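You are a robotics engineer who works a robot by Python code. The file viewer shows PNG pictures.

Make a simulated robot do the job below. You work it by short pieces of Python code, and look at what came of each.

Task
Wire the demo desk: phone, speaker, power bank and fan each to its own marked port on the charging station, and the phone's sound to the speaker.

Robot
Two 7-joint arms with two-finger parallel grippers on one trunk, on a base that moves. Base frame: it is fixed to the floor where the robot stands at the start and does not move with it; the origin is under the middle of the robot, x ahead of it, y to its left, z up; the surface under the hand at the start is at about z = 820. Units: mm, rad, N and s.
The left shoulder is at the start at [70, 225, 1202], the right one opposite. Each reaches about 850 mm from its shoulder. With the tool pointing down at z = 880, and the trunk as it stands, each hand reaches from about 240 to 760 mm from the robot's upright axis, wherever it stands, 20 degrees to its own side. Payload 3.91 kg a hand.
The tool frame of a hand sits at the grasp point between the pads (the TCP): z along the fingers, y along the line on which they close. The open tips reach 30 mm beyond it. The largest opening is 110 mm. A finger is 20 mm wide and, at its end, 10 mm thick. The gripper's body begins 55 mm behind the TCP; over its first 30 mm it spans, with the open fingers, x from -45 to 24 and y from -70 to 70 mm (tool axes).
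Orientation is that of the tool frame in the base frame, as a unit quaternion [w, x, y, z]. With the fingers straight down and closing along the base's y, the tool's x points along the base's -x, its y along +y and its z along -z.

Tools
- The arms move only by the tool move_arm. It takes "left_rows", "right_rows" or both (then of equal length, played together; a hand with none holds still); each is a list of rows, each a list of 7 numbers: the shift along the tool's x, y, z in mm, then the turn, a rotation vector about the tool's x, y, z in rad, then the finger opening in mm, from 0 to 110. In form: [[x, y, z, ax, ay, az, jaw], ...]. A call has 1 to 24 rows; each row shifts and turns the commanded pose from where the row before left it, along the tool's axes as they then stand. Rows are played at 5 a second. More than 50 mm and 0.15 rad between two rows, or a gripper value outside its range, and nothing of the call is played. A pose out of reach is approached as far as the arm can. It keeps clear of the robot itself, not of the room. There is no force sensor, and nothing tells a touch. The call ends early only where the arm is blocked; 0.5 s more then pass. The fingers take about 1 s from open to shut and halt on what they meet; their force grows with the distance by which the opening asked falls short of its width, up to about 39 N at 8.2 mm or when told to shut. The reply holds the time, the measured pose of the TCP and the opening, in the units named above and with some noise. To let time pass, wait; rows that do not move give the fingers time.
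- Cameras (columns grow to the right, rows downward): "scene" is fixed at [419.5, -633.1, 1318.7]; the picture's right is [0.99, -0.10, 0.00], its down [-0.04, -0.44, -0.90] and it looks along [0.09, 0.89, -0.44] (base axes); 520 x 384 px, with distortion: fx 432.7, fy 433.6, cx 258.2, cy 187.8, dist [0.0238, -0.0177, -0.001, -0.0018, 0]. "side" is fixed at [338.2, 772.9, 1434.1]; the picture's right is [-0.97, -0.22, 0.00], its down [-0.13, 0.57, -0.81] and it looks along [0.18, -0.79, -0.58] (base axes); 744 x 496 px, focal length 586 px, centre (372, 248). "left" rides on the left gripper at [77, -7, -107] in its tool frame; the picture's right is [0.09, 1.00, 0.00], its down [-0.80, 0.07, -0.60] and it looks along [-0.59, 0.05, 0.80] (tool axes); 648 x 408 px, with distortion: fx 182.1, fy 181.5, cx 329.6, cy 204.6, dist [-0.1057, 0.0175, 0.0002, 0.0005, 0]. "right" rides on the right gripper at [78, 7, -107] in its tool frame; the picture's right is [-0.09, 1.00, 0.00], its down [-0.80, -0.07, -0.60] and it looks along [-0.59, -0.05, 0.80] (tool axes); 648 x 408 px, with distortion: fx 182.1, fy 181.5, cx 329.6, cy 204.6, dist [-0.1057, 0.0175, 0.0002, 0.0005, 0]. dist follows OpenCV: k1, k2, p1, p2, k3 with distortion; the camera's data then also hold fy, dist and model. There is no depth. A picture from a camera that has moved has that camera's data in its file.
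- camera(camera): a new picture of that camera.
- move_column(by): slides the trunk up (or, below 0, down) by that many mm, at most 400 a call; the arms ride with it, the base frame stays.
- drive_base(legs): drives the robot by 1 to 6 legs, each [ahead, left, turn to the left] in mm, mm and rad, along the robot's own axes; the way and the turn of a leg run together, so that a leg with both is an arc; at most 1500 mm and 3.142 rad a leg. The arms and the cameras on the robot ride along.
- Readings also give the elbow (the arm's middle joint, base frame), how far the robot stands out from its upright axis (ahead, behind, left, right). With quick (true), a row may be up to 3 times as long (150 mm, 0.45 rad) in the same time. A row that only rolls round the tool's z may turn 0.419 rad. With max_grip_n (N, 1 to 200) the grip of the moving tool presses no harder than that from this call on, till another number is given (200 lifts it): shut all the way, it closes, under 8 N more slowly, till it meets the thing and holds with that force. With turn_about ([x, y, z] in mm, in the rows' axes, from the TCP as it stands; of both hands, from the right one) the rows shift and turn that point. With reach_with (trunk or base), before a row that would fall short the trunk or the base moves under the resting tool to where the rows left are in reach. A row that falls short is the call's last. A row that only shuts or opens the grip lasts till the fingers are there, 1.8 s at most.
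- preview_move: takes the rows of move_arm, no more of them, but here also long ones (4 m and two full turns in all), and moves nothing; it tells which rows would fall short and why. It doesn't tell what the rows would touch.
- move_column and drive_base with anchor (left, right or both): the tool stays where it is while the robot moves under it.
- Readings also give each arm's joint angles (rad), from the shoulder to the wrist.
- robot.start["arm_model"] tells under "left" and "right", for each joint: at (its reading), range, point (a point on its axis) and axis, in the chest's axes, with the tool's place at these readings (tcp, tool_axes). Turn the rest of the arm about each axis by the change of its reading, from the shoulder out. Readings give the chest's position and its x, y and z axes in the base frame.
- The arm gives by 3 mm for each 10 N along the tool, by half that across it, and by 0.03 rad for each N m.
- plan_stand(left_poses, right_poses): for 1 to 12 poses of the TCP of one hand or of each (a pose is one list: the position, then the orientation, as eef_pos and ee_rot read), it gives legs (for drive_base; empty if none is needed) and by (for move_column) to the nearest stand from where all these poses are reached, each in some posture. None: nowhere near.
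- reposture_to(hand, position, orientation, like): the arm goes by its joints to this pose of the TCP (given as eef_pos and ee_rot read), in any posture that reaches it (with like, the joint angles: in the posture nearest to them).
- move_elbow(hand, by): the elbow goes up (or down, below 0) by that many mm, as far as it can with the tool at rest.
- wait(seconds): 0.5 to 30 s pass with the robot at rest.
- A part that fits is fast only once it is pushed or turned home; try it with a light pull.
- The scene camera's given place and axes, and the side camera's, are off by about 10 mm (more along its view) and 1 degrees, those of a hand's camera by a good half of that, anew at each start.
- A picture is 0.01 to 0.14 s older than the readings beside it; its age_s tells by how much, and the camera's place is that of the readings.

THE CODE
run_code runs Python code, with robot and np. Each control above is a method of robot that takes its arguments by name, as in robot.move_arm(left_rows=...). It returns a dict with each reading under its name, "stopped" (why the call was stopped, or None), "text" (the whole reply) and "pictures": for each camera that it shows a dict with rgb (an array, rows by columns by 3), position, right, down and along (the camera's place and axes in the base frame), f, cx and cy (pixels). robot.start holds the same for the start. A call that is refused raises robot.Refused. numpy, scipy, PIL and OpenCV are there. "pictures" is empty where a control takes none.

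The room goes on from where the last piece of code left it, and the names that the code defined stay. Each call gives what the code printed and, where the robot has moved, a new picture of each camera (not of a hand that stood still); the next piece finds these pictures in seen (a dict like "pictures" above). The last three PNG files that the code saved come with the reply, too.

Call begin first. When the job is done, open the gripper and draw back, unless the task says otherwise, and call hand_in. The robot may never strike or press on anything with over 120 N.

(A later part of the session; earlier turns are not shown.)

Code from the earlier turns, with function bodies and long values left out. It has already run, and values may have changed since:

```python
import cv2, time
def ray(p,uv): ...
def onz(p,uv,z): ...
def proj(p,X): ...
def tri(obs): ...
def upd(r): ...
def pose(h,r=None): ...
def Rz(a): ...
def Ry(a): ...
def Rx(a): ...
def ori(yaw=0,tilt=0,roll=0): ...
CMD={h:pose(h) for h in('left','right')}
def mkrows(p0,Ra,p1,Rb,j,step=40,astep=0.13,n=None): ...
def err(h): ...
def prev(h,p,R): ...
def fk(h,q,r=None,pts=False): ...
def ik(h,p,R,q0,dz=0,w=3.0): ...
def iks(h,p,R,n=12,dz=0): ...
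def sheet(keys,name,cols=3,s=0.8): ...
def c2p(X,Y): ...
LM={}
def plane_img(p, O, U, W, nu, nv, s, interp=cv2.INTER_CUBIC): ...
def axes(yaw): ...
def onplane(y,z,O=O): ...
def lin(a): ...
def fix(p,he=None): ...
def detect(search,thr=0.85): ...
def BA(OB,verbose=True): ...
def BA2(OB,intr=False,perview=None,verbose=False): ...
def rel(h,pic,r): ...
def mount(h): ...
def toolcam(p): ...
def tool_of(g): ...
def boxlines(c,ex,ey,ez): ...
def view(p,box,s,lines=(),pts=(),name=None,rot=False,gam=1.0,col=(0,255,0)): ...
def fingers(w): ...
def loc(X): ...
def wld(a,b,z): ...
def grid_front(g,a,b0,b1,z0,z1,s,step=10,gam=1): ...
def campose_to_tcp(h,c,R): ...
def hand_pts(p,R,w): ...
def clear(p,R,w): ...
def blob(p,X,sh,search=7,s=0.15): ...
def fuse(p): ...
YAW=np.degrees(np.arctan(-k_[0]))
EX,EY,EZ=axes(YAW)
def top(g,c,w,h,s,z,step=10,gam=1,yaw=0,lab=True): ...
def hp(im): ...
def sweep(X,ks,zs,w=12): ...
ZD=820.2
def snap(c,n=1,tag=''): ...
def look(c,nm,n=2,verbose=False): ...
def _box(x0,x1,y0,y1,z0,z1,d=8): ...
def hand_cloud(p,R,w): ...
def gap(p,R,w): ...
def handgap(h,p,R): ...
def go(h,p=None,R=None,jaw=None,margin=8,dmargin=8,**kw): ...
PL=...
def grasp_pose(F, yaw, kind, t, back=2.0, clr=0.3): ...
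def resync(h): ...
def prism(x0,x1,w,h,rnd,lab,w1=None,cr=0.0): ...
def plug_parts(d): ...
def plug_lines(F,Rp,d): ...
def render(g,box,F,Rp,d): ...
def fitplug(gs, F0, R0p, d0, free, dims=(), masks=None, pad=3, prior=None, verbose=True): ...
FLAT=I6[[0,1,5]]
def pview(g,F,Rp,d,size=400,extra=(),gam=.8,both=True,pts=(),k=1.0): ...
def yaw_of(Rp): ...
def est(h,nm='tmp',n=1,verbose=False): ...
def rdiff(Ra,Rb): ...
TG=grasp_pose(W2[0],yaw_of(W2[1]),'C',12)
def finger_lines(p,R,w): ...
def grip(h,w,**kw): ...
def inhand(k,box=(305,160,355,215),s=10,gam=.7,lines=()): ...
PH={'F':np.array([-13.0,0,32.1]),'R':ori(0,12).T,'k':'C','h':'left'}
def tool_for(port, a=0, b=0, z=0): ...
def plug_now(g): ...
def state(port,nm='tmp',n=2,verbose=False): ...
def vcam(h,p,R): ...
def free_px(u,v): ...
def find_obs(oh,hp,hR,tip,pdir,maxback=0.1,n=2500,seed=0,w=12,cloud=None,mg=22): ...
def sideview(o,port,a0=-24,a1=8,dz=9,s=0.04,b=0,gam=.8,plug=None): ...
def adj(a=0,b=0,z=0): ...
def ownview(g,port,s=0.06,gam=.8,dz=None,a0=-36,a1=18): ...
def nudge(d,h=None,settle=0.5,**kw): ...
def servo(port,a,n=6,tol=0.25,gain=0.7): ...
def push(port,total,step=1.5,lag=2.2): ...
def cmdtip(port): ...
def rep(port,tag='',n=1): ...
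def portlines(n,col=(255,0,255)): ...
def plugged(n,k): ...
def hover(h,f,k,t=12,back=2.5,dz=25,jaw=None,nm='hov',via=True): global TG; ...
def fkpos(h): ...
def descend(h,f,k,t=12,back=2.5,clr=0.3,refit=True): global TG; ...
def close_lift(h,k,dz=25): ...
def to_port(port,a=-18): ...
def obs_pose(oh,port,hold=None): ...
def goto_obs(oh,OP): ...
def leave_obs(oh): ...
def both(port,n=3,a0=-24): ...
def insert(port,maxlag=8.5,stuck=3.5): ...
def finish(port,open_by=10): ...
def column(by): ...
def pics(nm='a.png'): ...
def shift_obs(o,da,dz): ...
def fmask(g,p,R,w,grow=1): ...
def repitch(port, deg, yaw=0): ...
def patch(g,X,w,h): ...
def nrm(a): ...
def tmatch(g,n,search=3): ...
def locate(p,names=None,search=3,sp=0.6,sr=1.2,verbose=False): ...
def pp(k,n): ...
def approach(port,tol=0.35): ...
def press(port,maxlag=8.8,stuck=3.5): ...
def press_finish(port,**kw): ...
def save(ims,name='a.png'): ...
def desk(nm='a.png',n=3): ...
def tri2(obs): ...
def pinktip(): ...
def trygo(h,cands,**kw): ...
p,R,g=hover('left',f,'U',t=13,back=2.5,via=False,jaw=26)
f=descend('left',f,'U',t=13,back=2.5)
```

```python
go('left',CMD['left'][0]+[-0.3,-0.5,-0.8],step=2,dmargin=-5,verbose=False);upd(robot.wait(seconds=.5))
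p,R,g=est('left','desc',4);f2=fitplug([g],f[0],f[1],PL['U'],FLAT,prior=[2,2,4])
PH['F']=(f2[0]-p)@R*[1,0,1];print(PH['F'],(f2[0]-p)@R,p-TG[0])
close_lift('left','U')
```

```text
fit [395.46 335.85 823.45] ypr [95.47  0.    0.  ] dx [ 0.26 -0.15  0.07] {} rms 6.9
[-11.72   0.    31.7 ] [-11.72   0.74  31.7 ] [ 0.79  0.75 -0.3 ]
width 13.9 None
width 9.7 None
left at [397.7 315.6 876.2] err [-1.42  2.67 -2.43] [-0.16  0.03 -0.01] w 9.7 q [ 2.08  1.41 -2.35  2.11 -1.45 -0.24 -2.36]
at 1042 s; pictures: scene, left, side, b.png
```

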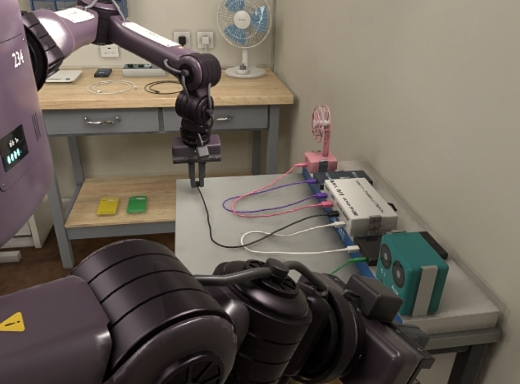

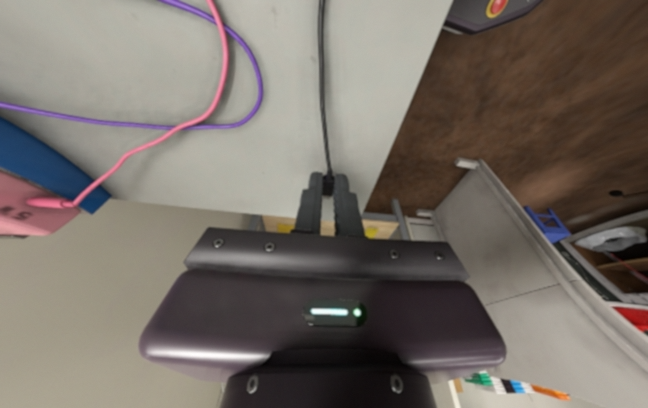

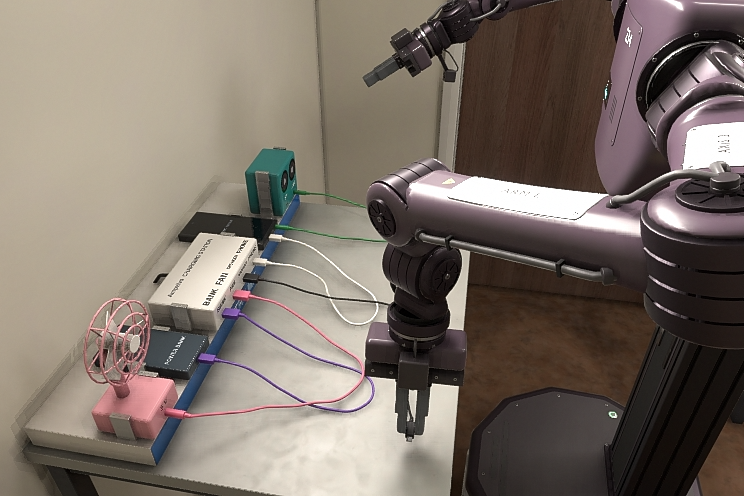

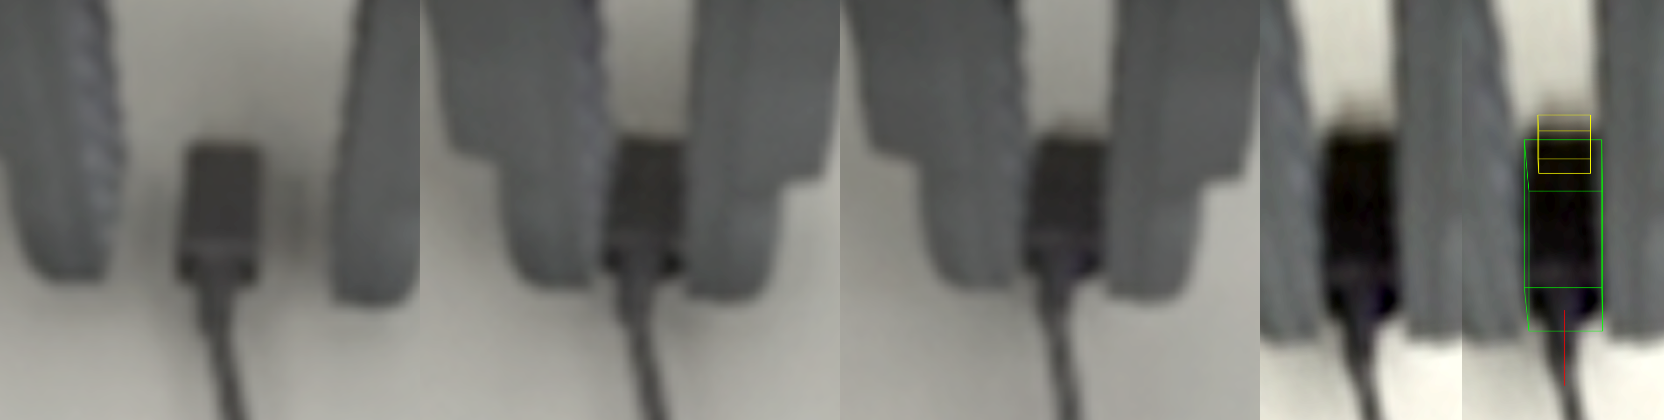

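```python
for p,y in [([385,240,900],-240),([360,140,970],-200),([350,10,1010],-150),([400,-95,1000],-95),([480,-115,965],-45),([590,-108,930],-2)]:
    go('left',p,ori(y,13),step=20)
adj(0,0.1,1.0)
to_port('sp5',a=-18)
OP=obs_pose('right','sp5')
```

```text
left at [383.  240.4 896.9] err [-2.   0.4 -3.1] [ 0.04 -0.02 -0.05] w 9.7 q [ 2.01  1.18 -2.26  2.22 -1.48 -0.05 -1.63]
left at [358.6 143.3 966.2] err [-1.4  3.3 -3.8] [-0.03  0.3  -0.05] w 9.7 q [ 2.25  0.94 -2.23  2.36 -1.38  0.39 -0.64]
left at [ 349.1   11.4 1007.9] err [-0.9  1.4 -2.1] [-0.37  0.09 -0.22] w 9.7 q [ 2.16  0.75 -1.91  2.38 -1.17  0.53  0.62]
left at [397.9 -91.7 998. ] err [-2.1  3.3 -2. ] [-0.25 -0.02 -0.3 ] w 9.7 q [ 2.    0.47 -1.8   2.19 -1.08  0.28  1.68]
left at [ 476.7 -113.9  963. ] err [-3.3  1.1 -2. ] [-0.34 -0.05 -0.15] w 9.7 q [ 1.87  0.32 -1.82  1.94 -1.17  0.04  2.42]
left at [ 588.1 -107.1  928.2] err [-1.9  0.9 -1.8] [-0.11  0.02 -0.09] w 9.7 q [ 1.77  0.13 -1.88  1.46 -1.24  0.    2.86]
left at [ 648.2 -104.7  901.4] err [-0.31  1.93 -0.8 ] [-0.16 -0.31 -0.01] w 9.7 q [ 1.7   0.02 -1.95  1.13 -1.18  0.05  2.77]
left at [ 673.6 -104.2  893. ] err [ 0.12  1.18 -3.2 ] [-0.16 -0.19 -0.01] w 9.7 q [ 1.67 -0.04 -1.98  0.98 -1.16  0.1   2.68]
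 tip [-11.79   1.17  -2.86] cmd [-11.3   0.    0. ] ang [-0.2  -0.16 -0.04] w 9.7 2 chest [61.9, -92.9, 1204.6] -0.0042
obs 2.54 (-50, 190, 65, 32, 70) [ 786.66 -232.88  973.2 ] margin 1.03
at 1057 s; pictures: scene, left, side
```

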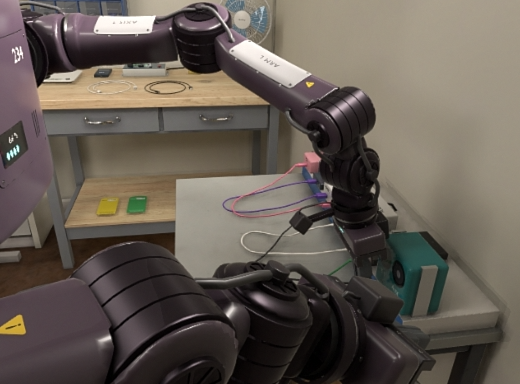

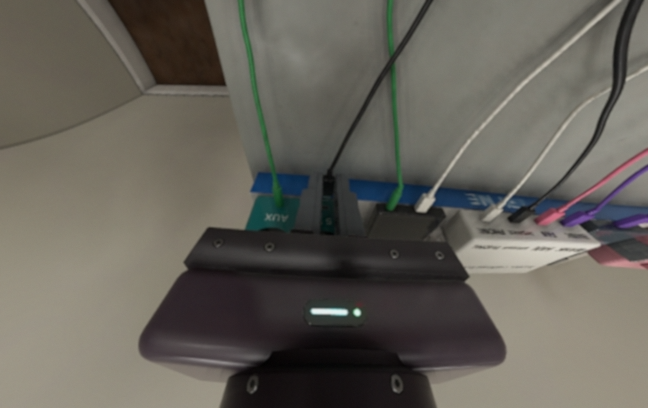

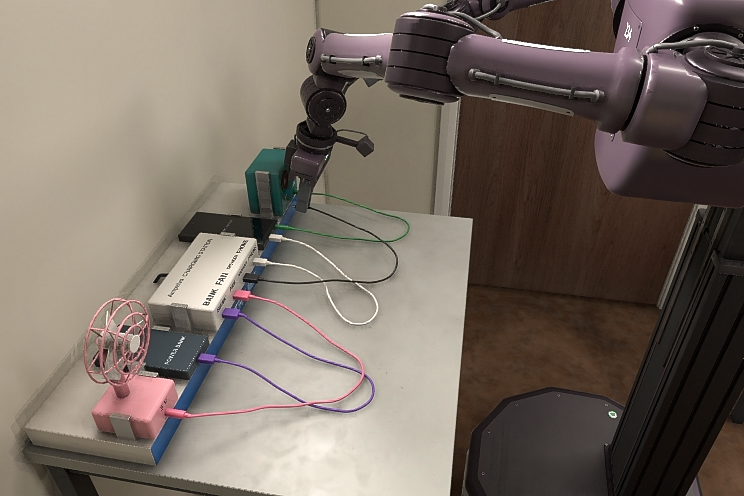

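```python
OP=(OP[0]-15*EX+[0,-3,3],OP[1]);print({k:round(float(v),1) for k,v in gap(*OP,2).items() if v<40})
goto_obs('right',OP)
servo('sp5',-5,n=4,tol=.4)
e,g=rep('sp5',n=3);o=look('right','ob',4,True);F,Rp=plug_now(g);print(g['nl'])
save([sideview(o,'sp5',plug=(F,Rp,PL['U']),a0=-22,a1=10,gam=.6),ownview(g,'sp5',a0=-26,a1=28,gam=.6)])
```

```text
{}
right at [ 664.8 -298.6 1017.3] err [-0.02  3.45  1.1 ] [-0.13  0.13  0.25] w 0.0 q [ 1.4   1.27 -1.69  1.94 -0.08 -0.14  1.45]
right at [ 733.7 -250.7  990.8] err [ 1.22  2.91 -0.4 ] [-0.22  0.11  0.19] w 0.0 q [ 1.37  0.98 -1.7   1.67 -0.05 -0.15  1.47]
right at [ 772.6 -235.9  975. ] err [ 0.92  0.73 -1.2 ] [-0.2   0.02  0.17] w 0.0 q [ 1.39  0.84 -1.73  1.49 -0.03 -0.11  1.5 ]
tip [-11.58   1.25  -2.88] ang [-0.21 -0.16 -0.03] 2
tip [-5.12  1.94 -0.56] ang [-0.2  -0.1   0.03] 2
tip [-6.1   0.52  0.14] ang [-0.27 -0.21 -0.01] 2
tip [-5.62  0.39  0.11] ang [-0.23 -0.09 -0.06] 2
 tip [-5.62  0.37  0.11] cmd [-3.87 -2.59  2.31] ang [-0.23 -0.09 -0.06] w 9.7 2 chest [62.5, -91.4, 1200.0] -0.0052
['cR'] [ 0.15 -0.06 -0.16  0.07  0.13  0.01] maxres 0.0
['tB', 'tP']
at 1065 s; pictures: scene, right, left, side, a.png
```

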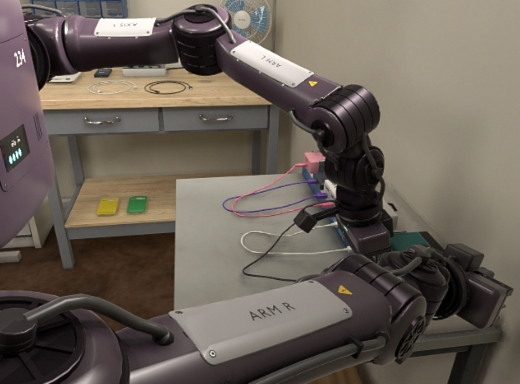

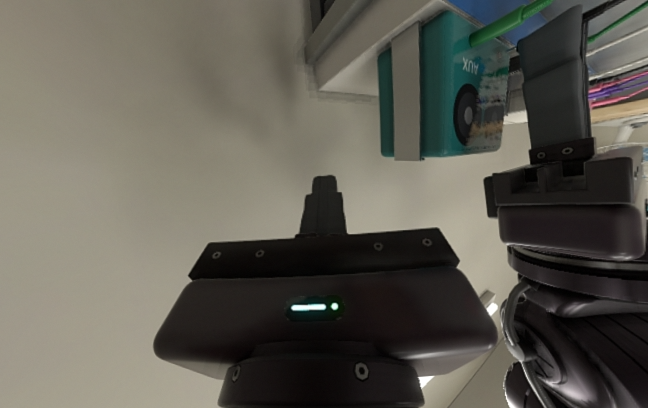

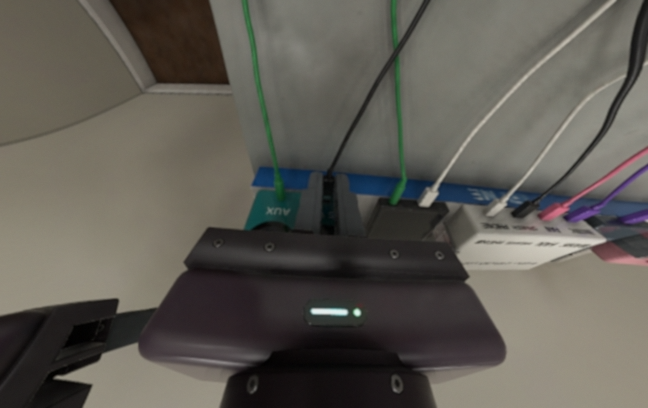

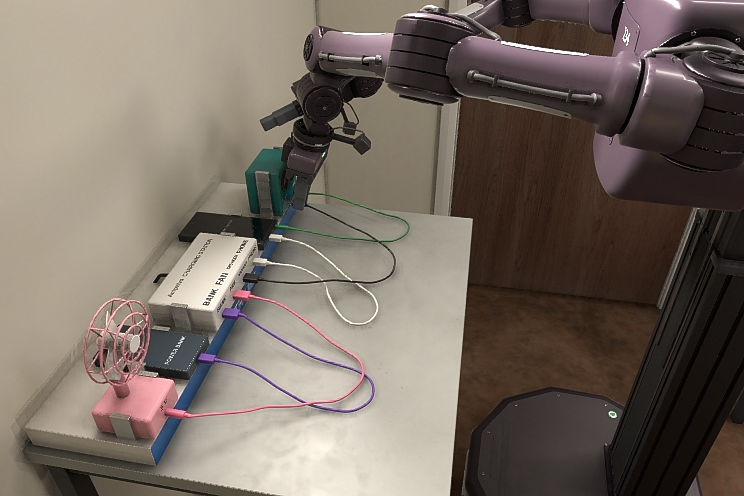

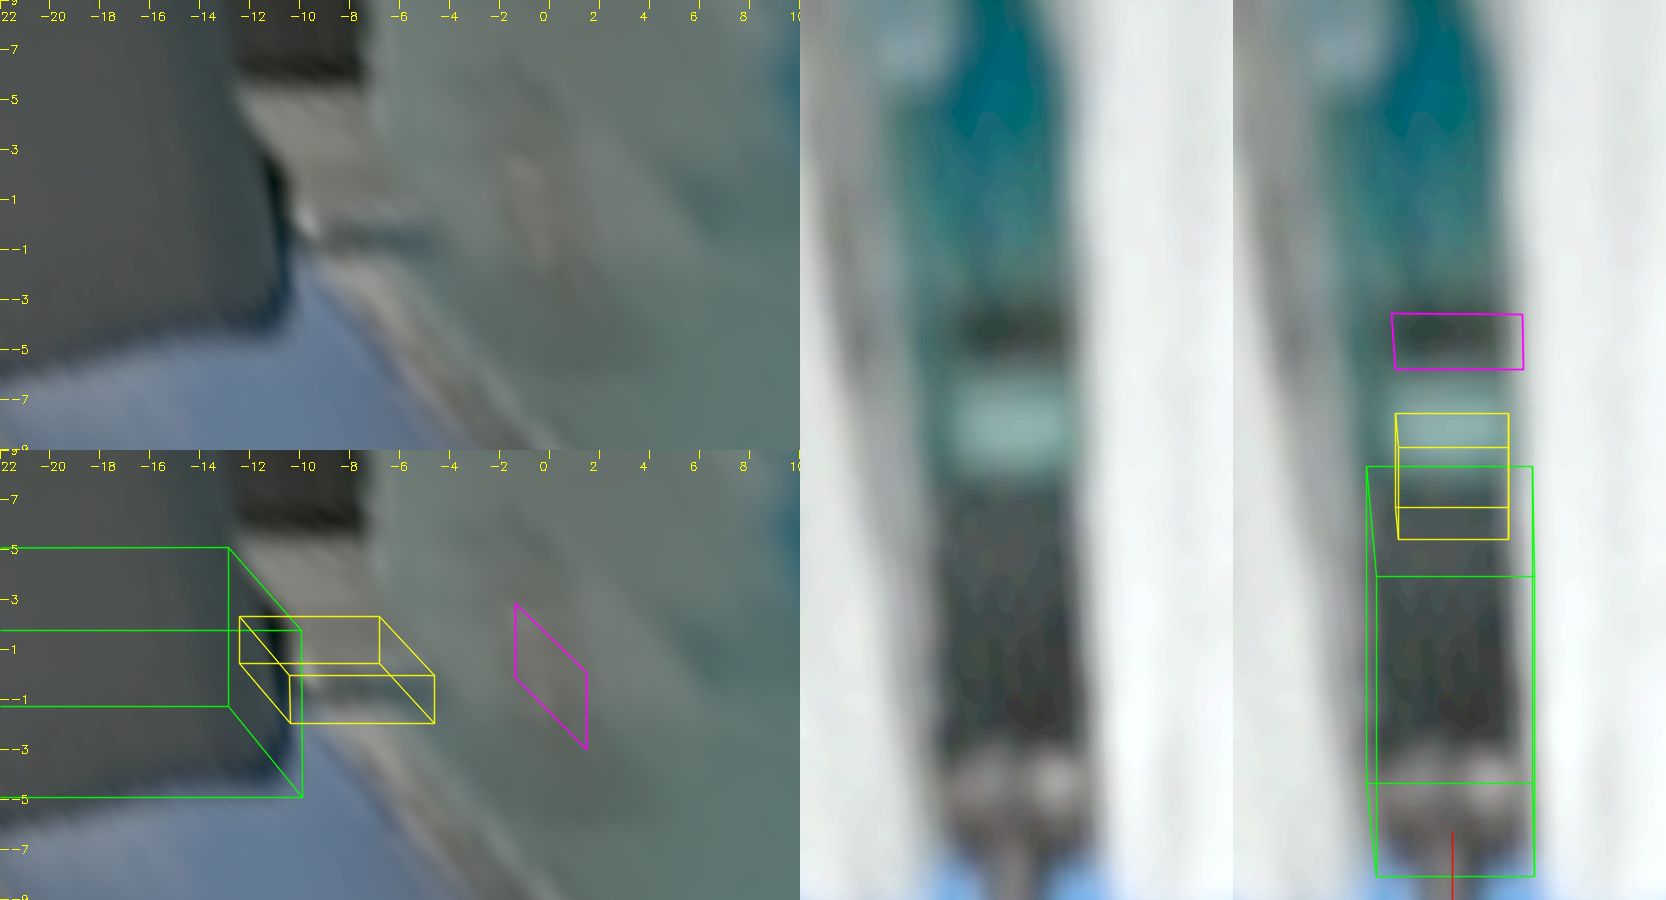

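```python
adj(-0.2,0.1,0.3)
approach('sp5',tol=0.3)
e,g=rep('sp5',n=3);o=look('right','ob',4,True);F,Rp=plug_now(g);print(g['nl'])
def stretch(im): 
    lo,hi=np.percentile(im,[1,99]);return np.clip((im.astype(float)-lo)/(hi-lo),0,1)*255
sv=sideview(o,'sp5',plug=(F,Rp,PL['U']),a0=-14,a1=10,dz=7,s=.03,gam=.8)
save([np.clip((sv.astype(float)-25)*2.2,0,255),ownview(g,'sp5',a0=-26,a1=28,gam=.6)])
```

```text
start tip [-5.82  0.48  0.41] cmd [-4.07 -2.49  2.61] ang [-0.23 -0.09 -0.06] w 9.7 2 chest [62.5, -91.4, 1200.0] -0.0052
near tip [-4.06  0.19  0.52] cmd [-2.87 -2.78  2.36] ang [-0.2  -0.16  0.03] w 9.7 2 chest [62.5, -91.4, 1200.0] -0.0052
near tip [-3.08 -0.54  0.28] cmd [-1.67 -2.89  2.05] ang [-0.25 -0.23 -0.03] w 9.7 2 chest [62.5, -91.4, 1200.0] -0.0052
near tip [-2.7  -0.98  0.2 ] cmd [-0.47 -2.57  1.88] ang [-0.18 -0.11 -0.08] w 9.7 2 chest [62.5, -91.4, 1200.0] -0.0052
near tip [-1.48 -0.37  0.32] cmd [ 0.73 -1.98  1.76] ang [-0.22 -0.12 -0.12] w 9.7 2 chest [62.2, -91.4, 1200.0] -0.0049
near tip [-1.4  -0.37  0.32] cmd [ 0.73 -1.76  1.57] ang [-0.23 -0.11 -0.11] w 9.7 2 chest [62.2, -91.4, 1200.0] -0.0049
near tip [-1.37 -0.36  0.31] cmd [ 0.73 -1.54  1.38] ang [-0.22 -0.11 -0.11] w 9.7 2 chest [62.2, -91.5, 1200.0] -0.0049
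 tip [-1.36 -0.38  0.3 ] cmd [ 0.73 -1.54  1.38] ang [-0.22 -0.11 -0.11] w 9.7 2 chest [62.2, -91.5, 1200.0] -0.0049
['cR'] [ 0.1  -0.13 -0.16  0.1   0.11 -0.02] maxres 0.0
['tB', 'tP']
at 1070 s; pictures: scene, left, side, a.png
```

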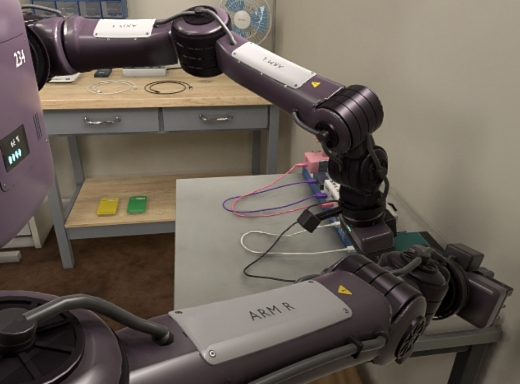

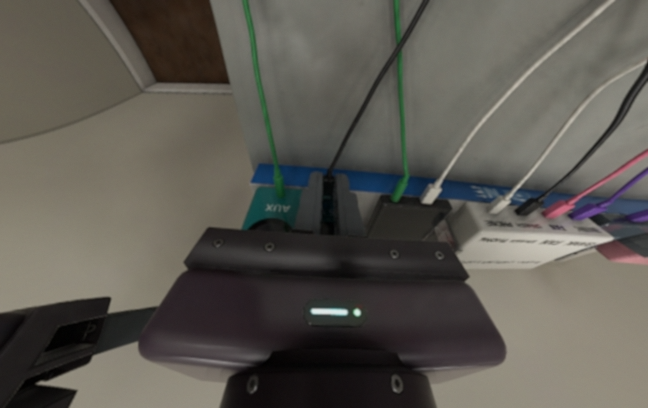

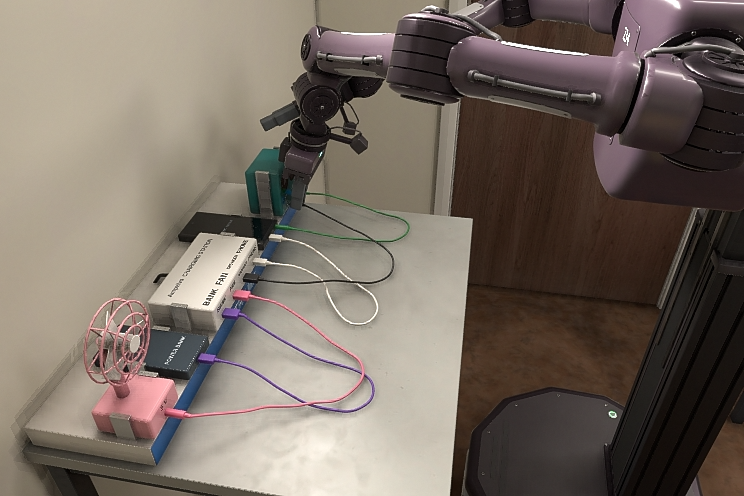

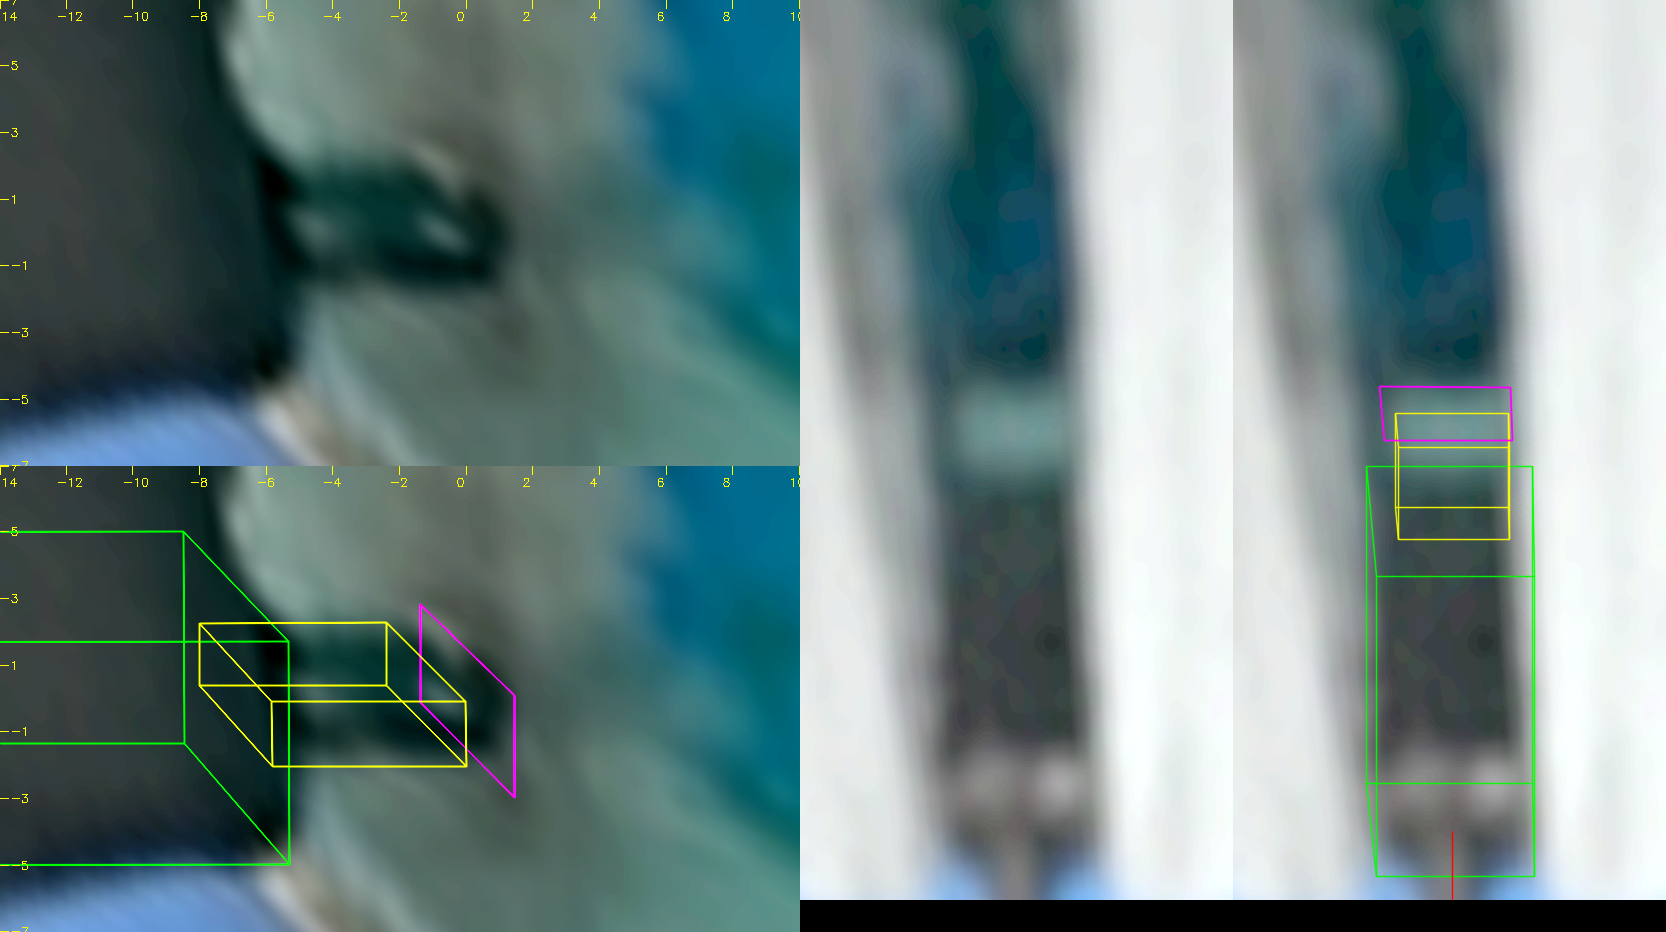

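```python
PL['U']['l']=6.8
nudge((-3,-0.8,0.5))
servo('sp5',-2.8,n=5,tol=.25,gain=.6)
approach('sp5',tol=0.25)
e,g=rep('sp5',n=3);o=look('right','ob',4,True);F,Rp=plug_now(g);print(g['nl'])
sv=sideview(o,'sp5',plug=(F,Rp,PL['U']),a0=-14,a1=10,dz=7,s=.03,gam=.8)
save([np.clip((sv.astype(float)-25)*2.2,0,255),ownview(g,'sp5',a0=-26,a1=28,gam=.6)])
```

```text
tip [-2.37 -0.49  0.33] ang [-0.2  -0.18 -0.04] 2
tip [-2.55 -0.65  0.25] ang [-0.21 -0.18 -0.05] 2
tip [-2.49 -0.57  0.26] ang [-0.21 -0.18 -0.05] 2
tip [-3.41  0.49 -0.76] ang [-0.19 -0.18 -0.01] 2
tip [-2.94  0.22 -0.72] ang [-0.18 -0.14 -0.06] 2
start tip [-2.96  0.19 -0.71] cmd [-1.4  -1.61  1.83] ang [-0.18 -0.14 -0.06] w 9.7 2 chest [62.5, -91.4, 1200.0] -0.0052
near tip [-2.47 -0.42 -0.15] cmd [-0.2  -1.72  2.26] ang [-0.23 -0.09 -0.06] w 9.7 2 chest [62.5, -91.4, 1200.0] -0.0052
near tip [-0.62  0.54  0.13] cmd [ 1.   -1.47  2.35] ang [-0.18 -0.05 -0.05] w 9.7 2 chest [62.5, -91.4, 1200.0] -0.0052
near tip [-0.24  0.33  0.28] cmd [ 1.   -1.79  2.27] ang [-0.22 -0.13 -0.05] w 9.7 2 chest [62.3, -91.3, 1200.0] -0.0051
near tip [-0.27  0.35  0.28] cmd [ 0.4  -1.99  2.1 ] ang [-0.22 -0.16 -0.04] w 9.7 2 chest [62.6, -91.4, 1200.0] -0.0053
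near tip [-0.28  0.39  0.28] cmd [-0.2  -2.2   1.93] ang [-0.23 -0.17 -0.05] w 9.7 2 chest [62.6, -91.4, 1200.0] -0.0053
near tip [-1.72 -0.67 -0.64] cmd [-0.8  -2.44  1.76] ang [-0.22 -0.16 -0.05] w 9.7 2 chest [62.5, -91.4, 1200.0] -0.0052
near tip [-1.33 -0.42  0.53] cmd [-0.18 -2.04  2.15] ang [-0.23 -0.16 -0.1 ] w 9.7 2 chest [62.5, -91.5, 1200.0] -0.0052
 tip [-1.32 -0.44  0.53] cmd [-0.18 -2.04  2.15] ang [-0.23 -0.16 -0.1 ] w 9.7 2 chest [62.5, -91.5, 1200.0] -0.0052
['cR'] [ 0.07 -0.16 -0.14  0.11  0.09 -0.04] maxres 0.0
['tB', 'tP']
at 1081 s; pictures: scene, side, a.png
```

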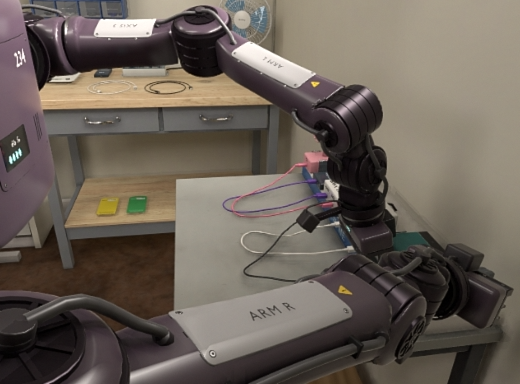

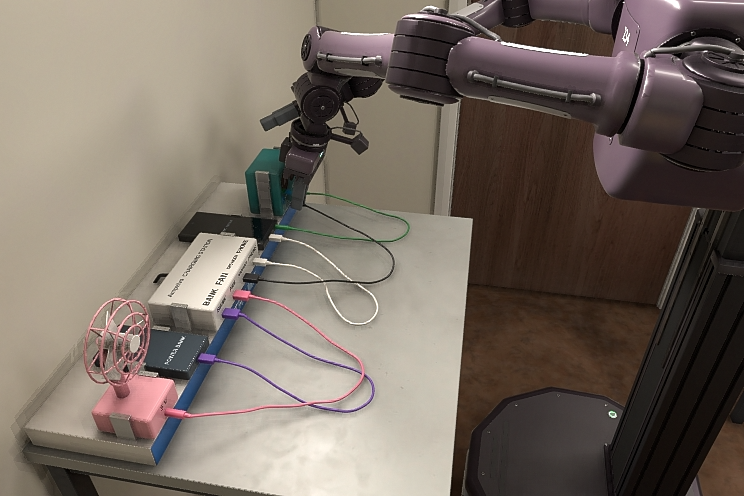

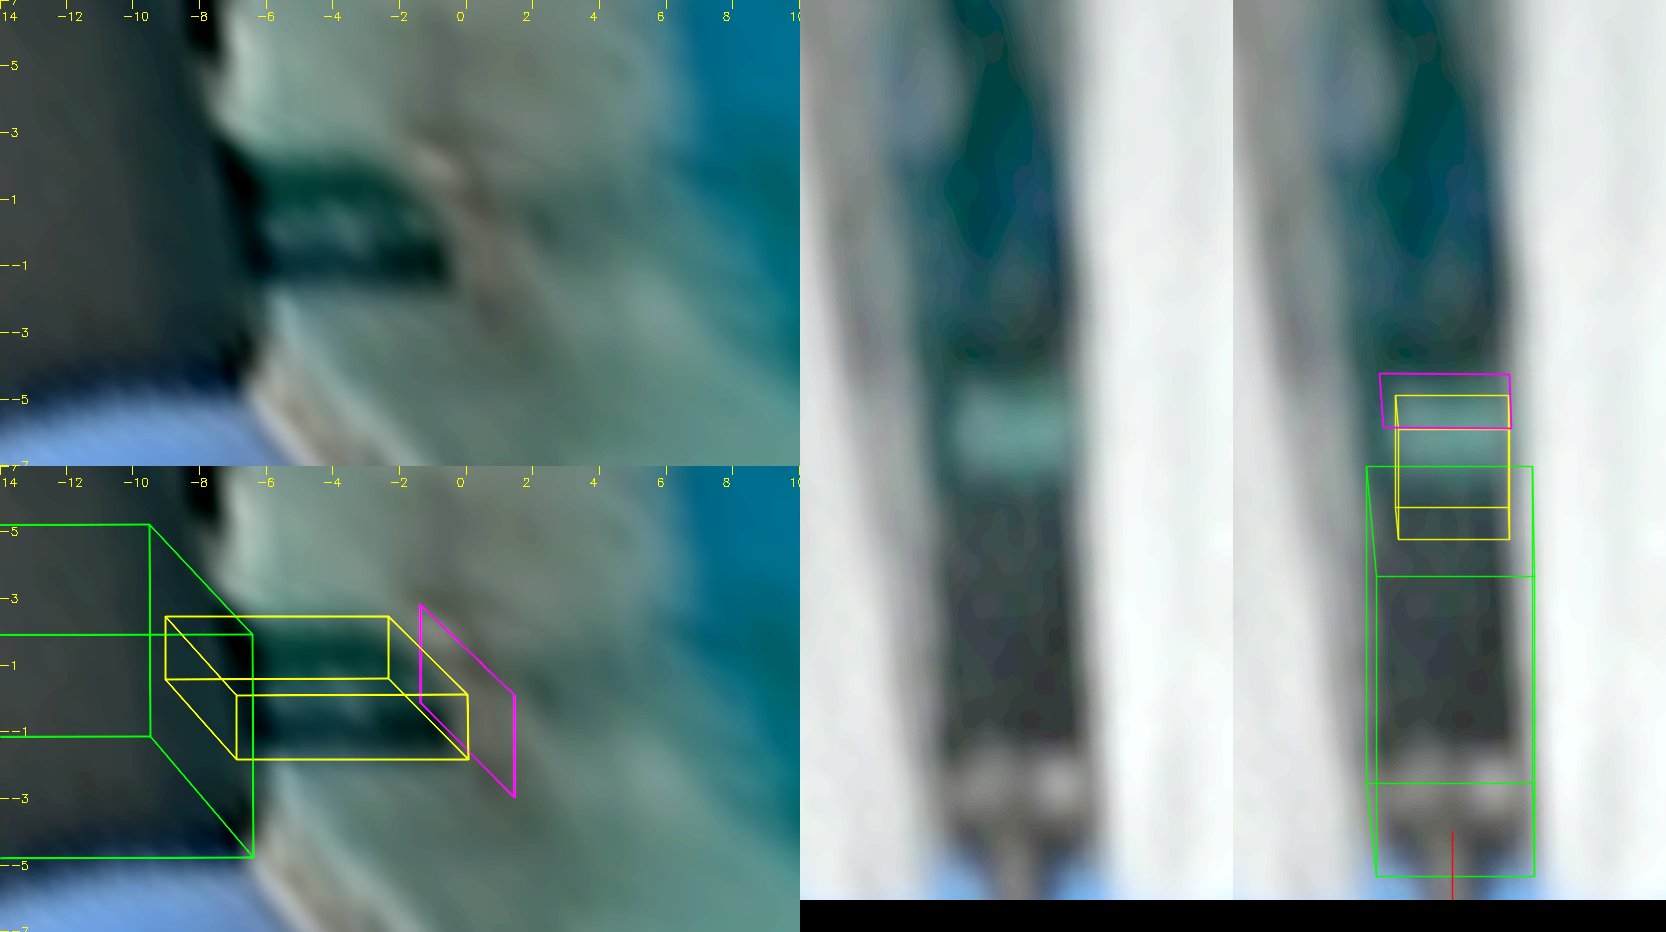

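```python
nudge((0.3,0.25,-0.3));e,g=rep('sp5','pre')
PH['off']=np.array([1.5,-2.0,2.0])
ok=press('sp5');print(ok)
e,g=rep('sp5',n=3);o=look('right','ob',4,True);F,Rp=plug_now(g)
sv=sideview(o,'sp5',plug=(F,Rp,PL['U']),a0=-14,a1=10,dz=7,s=.03,gam=.8)
save([np.clip((sv.astype(float)-25)*2.2,0,255),ownview(g,'sp5',a0=-26,a1=28,gam=.6)])
```

```text
pre tip [-1.33 -0.42  0.52] cmd [ 0.12 -1.79  1.85] ang [-0.23 -0.15 -0.1 ] w 9.7 2 chest [62.5, -91.5, 1200.0] -0.0052
 tip [-1.31 -0.41  0.53] cmd [ 0.12 -1.79  1.85] ang [-0.24 -0.16 -0.1 ] w 9.7 2 chest [62.5, -91.5, 1200.0] -0.0052
push lag -0.1 tip [-0.    0.85  0.  ] cmd [ 1.12 -1.58  1.58] ang [-0.22 -0.12 -0.06] w 9.7 2 chest [62.3, -91.6, 1200.0] -0.0051
push lag -0.4 tip [0.37 0.94 0.02] cmd [ 2.12 -2.    1.58] ang [-0.19 -0.05  0.01] w 9.7 2 chest [62.2, -91.4, 1200.0] -0.005
push lag 0.3 tip [0.75 0.3  0.22] cmd [ 3.12 -2.47  1.58] ang [-0.18 -0.14 -0.06] w 9.7 2 chest [61.9, -93.2, 1200.0] -0.0045
push lag 0.9 tip [1.03 0.19 0.18] cmd [ 4.12 -2.62  1.58] ang [-0.07 -0.02 -0.07] w 9.7 1 chest [61.5, -93.1, 1200.0] -0.0041
push lag 1.6 tip [ 1.6  -0.24  0.31] cmd [ 5.12 -2.62  1.58] ang [-0.05  0.15  0.08] w 9.7 1 chest [61.6, -93.4, 1199.6] -0.0037
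push lag 2.0 tip [ 1.99 -0.17  0.07] cmd [ 6.62 -2.37  1.87] ang [0.01 0.23 0.09] w 9.7 1 chest [61.2, -93.4, 1199.6] -0.0034
push lag 3.1 tip [ 2.45 -0.39  0.39] cmd [ 8.12 -2.23  1.95] ang [0.04 0.27 0.05] w 9.7 1 chest [59.7, -92.7, 1199.3] -0.0032
push lag 4.2 tip [ 3.25 -0.    0.06] cmd [ 9.62 -2.21  2.07] ang [-0.01  0.47 -0.07] w 9.7 1 chest [58.7, -92.3, 1201.2] -0.0027
push lag 4.9 tip [ 3.82 -0.25  0.24] cmd [11.12 -2.11  2.05] ang [ 0.01  0.73 -0.04] w 9.7 1 chest [58.3, -92.2, 1201.2] -0.0024
push lag 5.8 tip [ 5.48 -0.81  0.5 ] cmd [12.12 -2.12  2.09] ang [ 0.02  0.55 -0.07] w 9.7 1 chest [59.2, -92.3, 1198.7] -0.0033
push lag 5.1 tip [6.58 0.03 0.29] cmd [13.12 -2.26  2.17] ang [-0.06  0.73 -0.06] w 9.7 1 chest [58.8, -92.4, 1198.7] -0.003
HOME
True
 tip [6.58 0.03 0.28] cmd [13.12 -2.26  2.17] ang [-0.06  0.73 -0.06] w 9.7 1 chest [58.8, -92.4, 1198.7] -0.003
['cR'] [ 0.2   0.15 -0.08 -0.05  0.12  0.11] maxres 0.0
at 1092 s; pictures: scene, left, side, a.png
```

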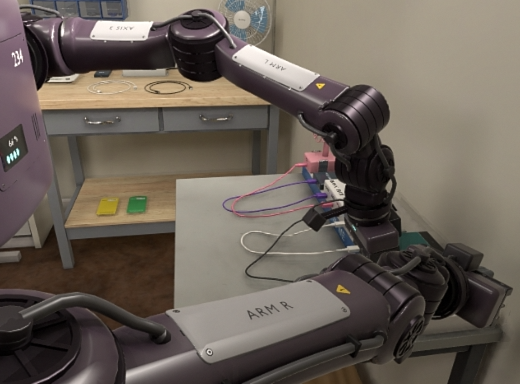

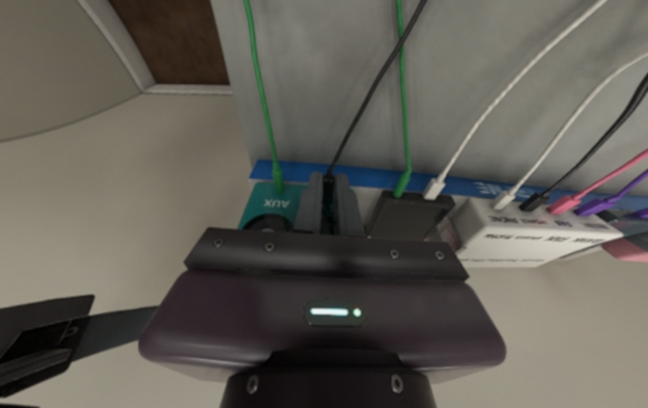

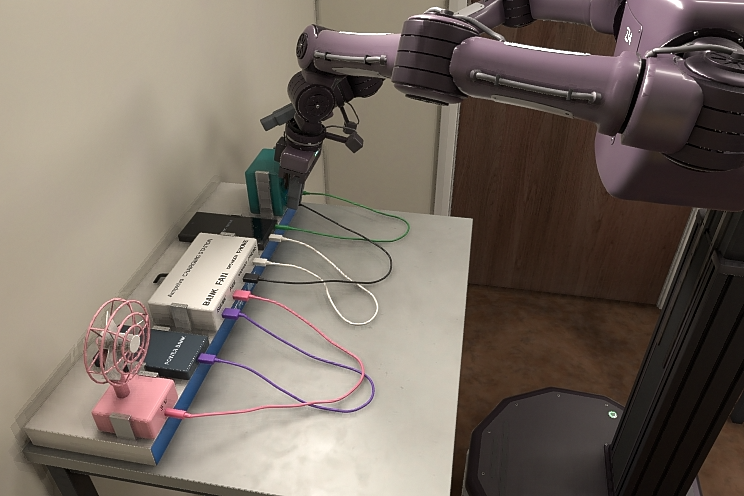

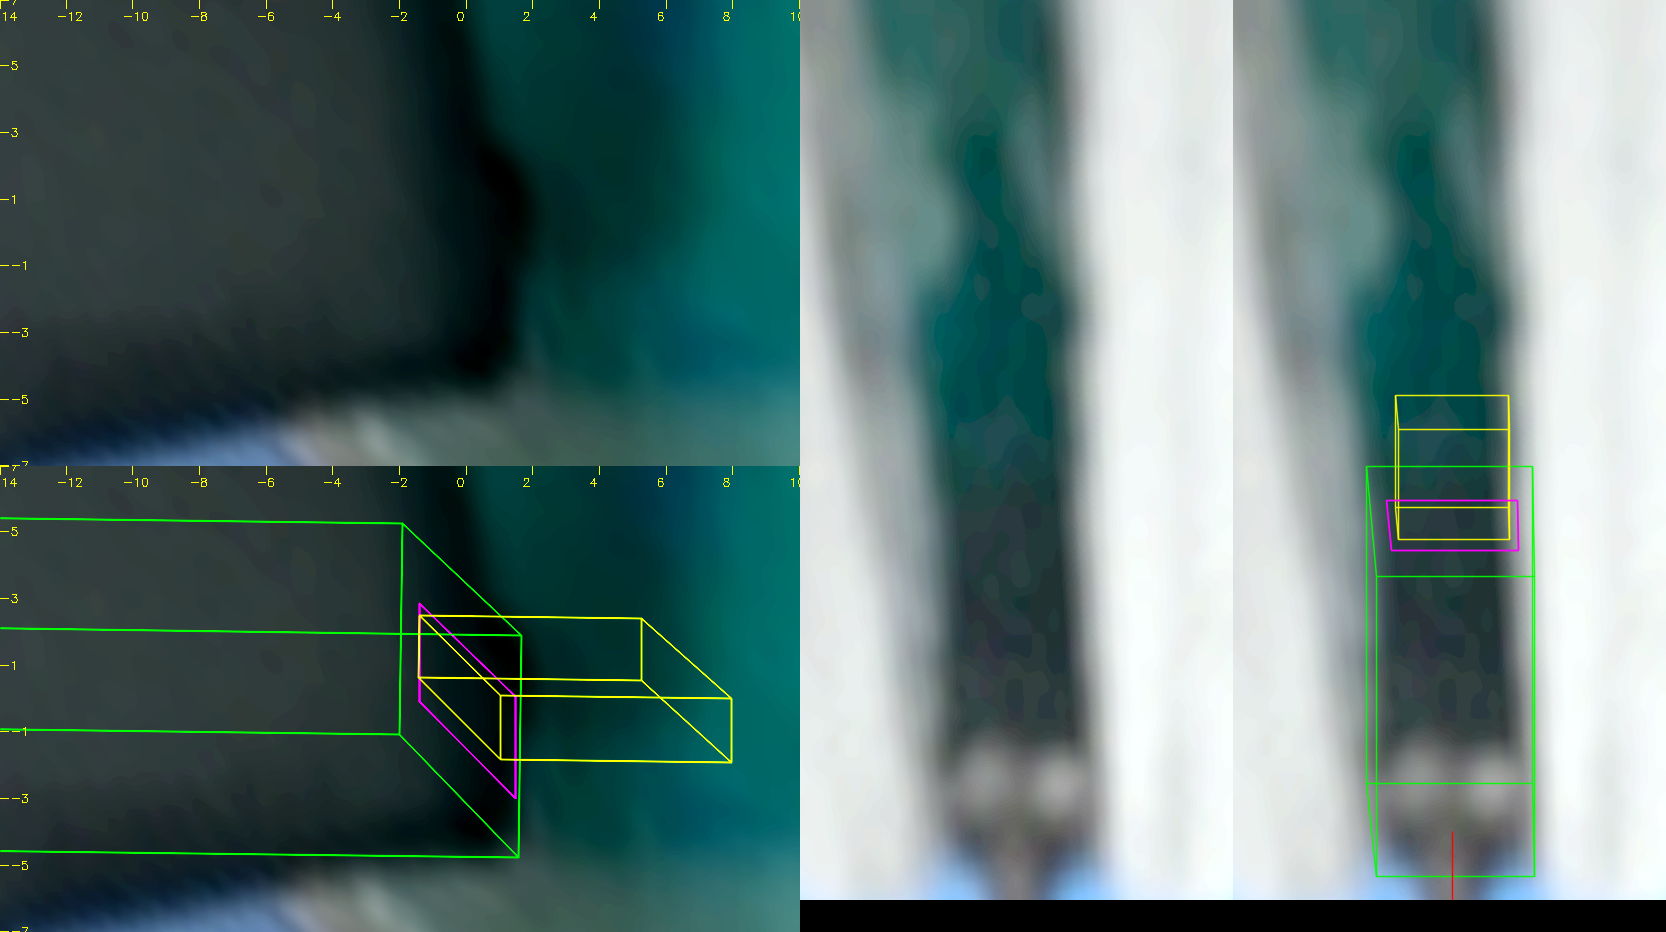

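```python
nudge((1.3,0,0));rep('sp5','seat',n=3);nudge((1.2,0,0));rep('sp5','seat',n=3);finish('sp5',open_by=9)
```

```text
seat tip [ 6.16 -0.34  0.36] cmd [14.42 -2.26  2.17] ang [-0.01  0.86 -0.14] w 9.7 1 chest [58.1, -92.3, 1200.7] -0.0025
seat tip [ 6.73  0.29 -0.05] cmd [15.62 -2.26  2.17] ang [ 0.03  1.   -0.09] w 9.7 1 chest [57.7, -92.2, 1200.7] -0.0021
 tip [ 6.52  0.14 -0.09] cmd [15.62 -2.26  2.17] ang [ 0.06  1.01 -0.11] w 9.7 2 chest [57.7, -92.2, 1200.7] -0.0021
neutral tip [ 6.46 -0.21  0.3 ] cmd [ 8.02 -2.26  2.17] ang [-0.31 -0.01 -0.16] w 9.7 2 chest [62.1, -91.5, 1201.7] -0.0049
pull tip [6.66 0.18 0.25] cmd [ 5.82 -2.26  2.17] ang [-0.29 -0.41 -0.01] w 9.7 1 chest [63.2, -92.5, 1204.2] -0.006
back tip [6.62 0.1  0.02] cmd [ 9.02 -2.26  2.17] ang [-0.08  0.14 -0.04] w 9.7 1 chest [61.4, -91.6, 1203.9] -0.0045
moved by the pull 0.20134640923379266
width 19.0 None
 tip [ 3.23 -0.28 24.65] cmd [ 5.02 -2.26 27.17] ang [-0.02  0.18 -0.06] w 19.0 3 chest [61.7, -91.9, 1198.8] -0.0052
['cR'] [ 0.29  0.02 -0.24  0.05  0.22  0.08] maxres 0.0
at 1102 s; pictures: scene, left, side, a.png
```

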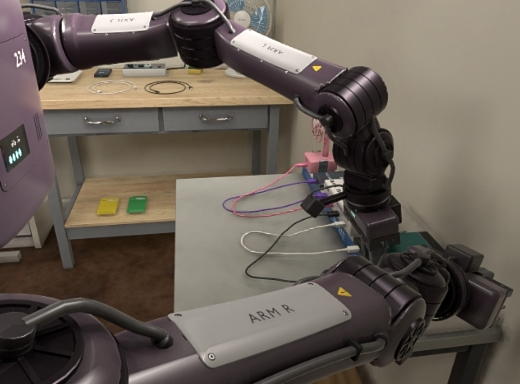

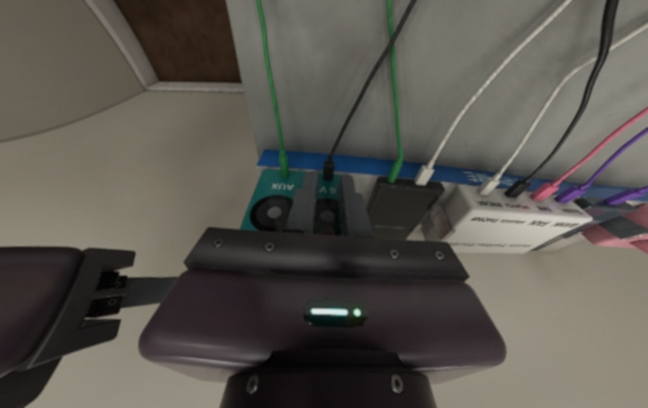

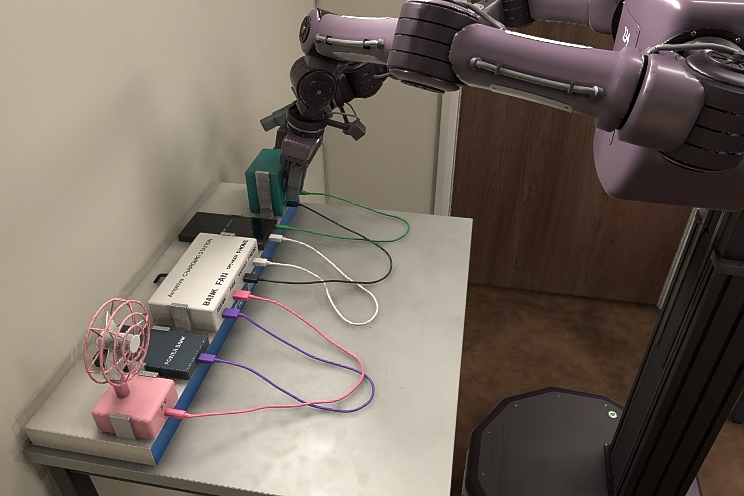

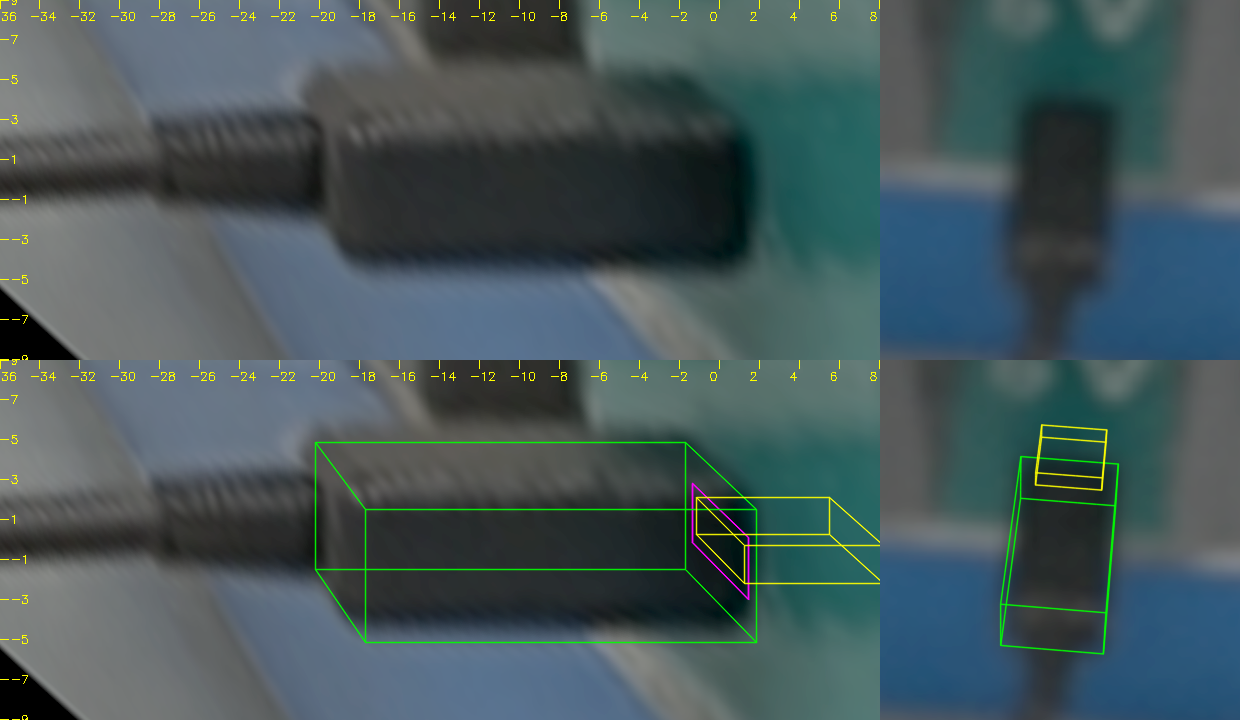

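```python
go('left',CMD['left'][0]+[-45,3,40],margin=0,step=15); plugged('sp5','U'); leave_obs('right')
go('right',[520,-400,1050],ori(25,50))
KIND=dict(spA='J',sp5='U',phJ='J',phC='C',stP='C',stS='A',stF='A',stB='A',bank='C',fan='B')
def check(ports,y):
    go('left',[665,y,985],ori(0,14),jaw=60,step=25);upd(robot.wait(seconds=.6));g=look('left','chk',4)
    out=[]
    for pt in ports:
        im=pview(g,LM[pt],Rz(YAW),PL[KIND[pt]],size=300,gam=.65);im=np.ascontiguousarray(im);cv2.putText(im,pt,(5,20),0,.6,(255,255,0),2);out.append(im)
    return out,g
i1,gA=check(['spA','sp5'],-110);i2,gB=check(['phJ','phC'],-20);i3,gC=check(['stP','stS','stF','stB'],140)
save(i1+i2,'a.png');save(i3,'b.png')
```

```text
left at [ 641.7 -100.8  962.9] err [-2.3   3.16 -0.16] [-0.06  0.15  0.01] w 19.0 q [ 1.81  0.06 -1.88  1.2  -1.29  0.12  2.78]
right at [ 733.3 -252.1  989. ] err [ 0.82  1.51 -2.2 ] [-0.16  0.13  0.1 ] w 0.0 q [ 1.41  0.98 -1.74  1.67 -0.04 -0.15  1.49]
right at [ 664.2 -299.8 1016.4] err [-0.62  2.25  0.2 ] [-0.13  0.04  0.08] w 0.0 q [ 1.42  1.28 -1.71  1.94 -0.08 -0.14  1.46]
right at [ 519.6 -398.4 1049.7] err [-0.4  1.6 -0.3] [-0.04  0.22 -0.15] w 0.0 q [ 1.59  1.79 -1.49  2.33 -0.78 -0.03  1.68]
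left at [ 662.1 -107.1  984.2] err [-2.9  2.9 -0.8] [0.11 0.11 0.01] w 59.9 q [ 1.84  0.01 -1.9   1.09 -1.29  0.18  2.67]
left at [662.6 -16.1 984. ] err [-2.4  3.9 -1. ] [ 0.   -0.01  0.  ] w 59.9 q [ 1.86  0.28 -1.9   1.31 -1.27  0.12  2.61]
left at [662.1 142.5 982.2] err [-2.9  2.5 -2.8] [0.   0.11 0.  ] w 59.9 q [ 1.92  0.67 -1.98  1.45 -1.23  0.12  2.36]
at 1114 s; pictures: scene, right, left, side, a.png, b.png
```

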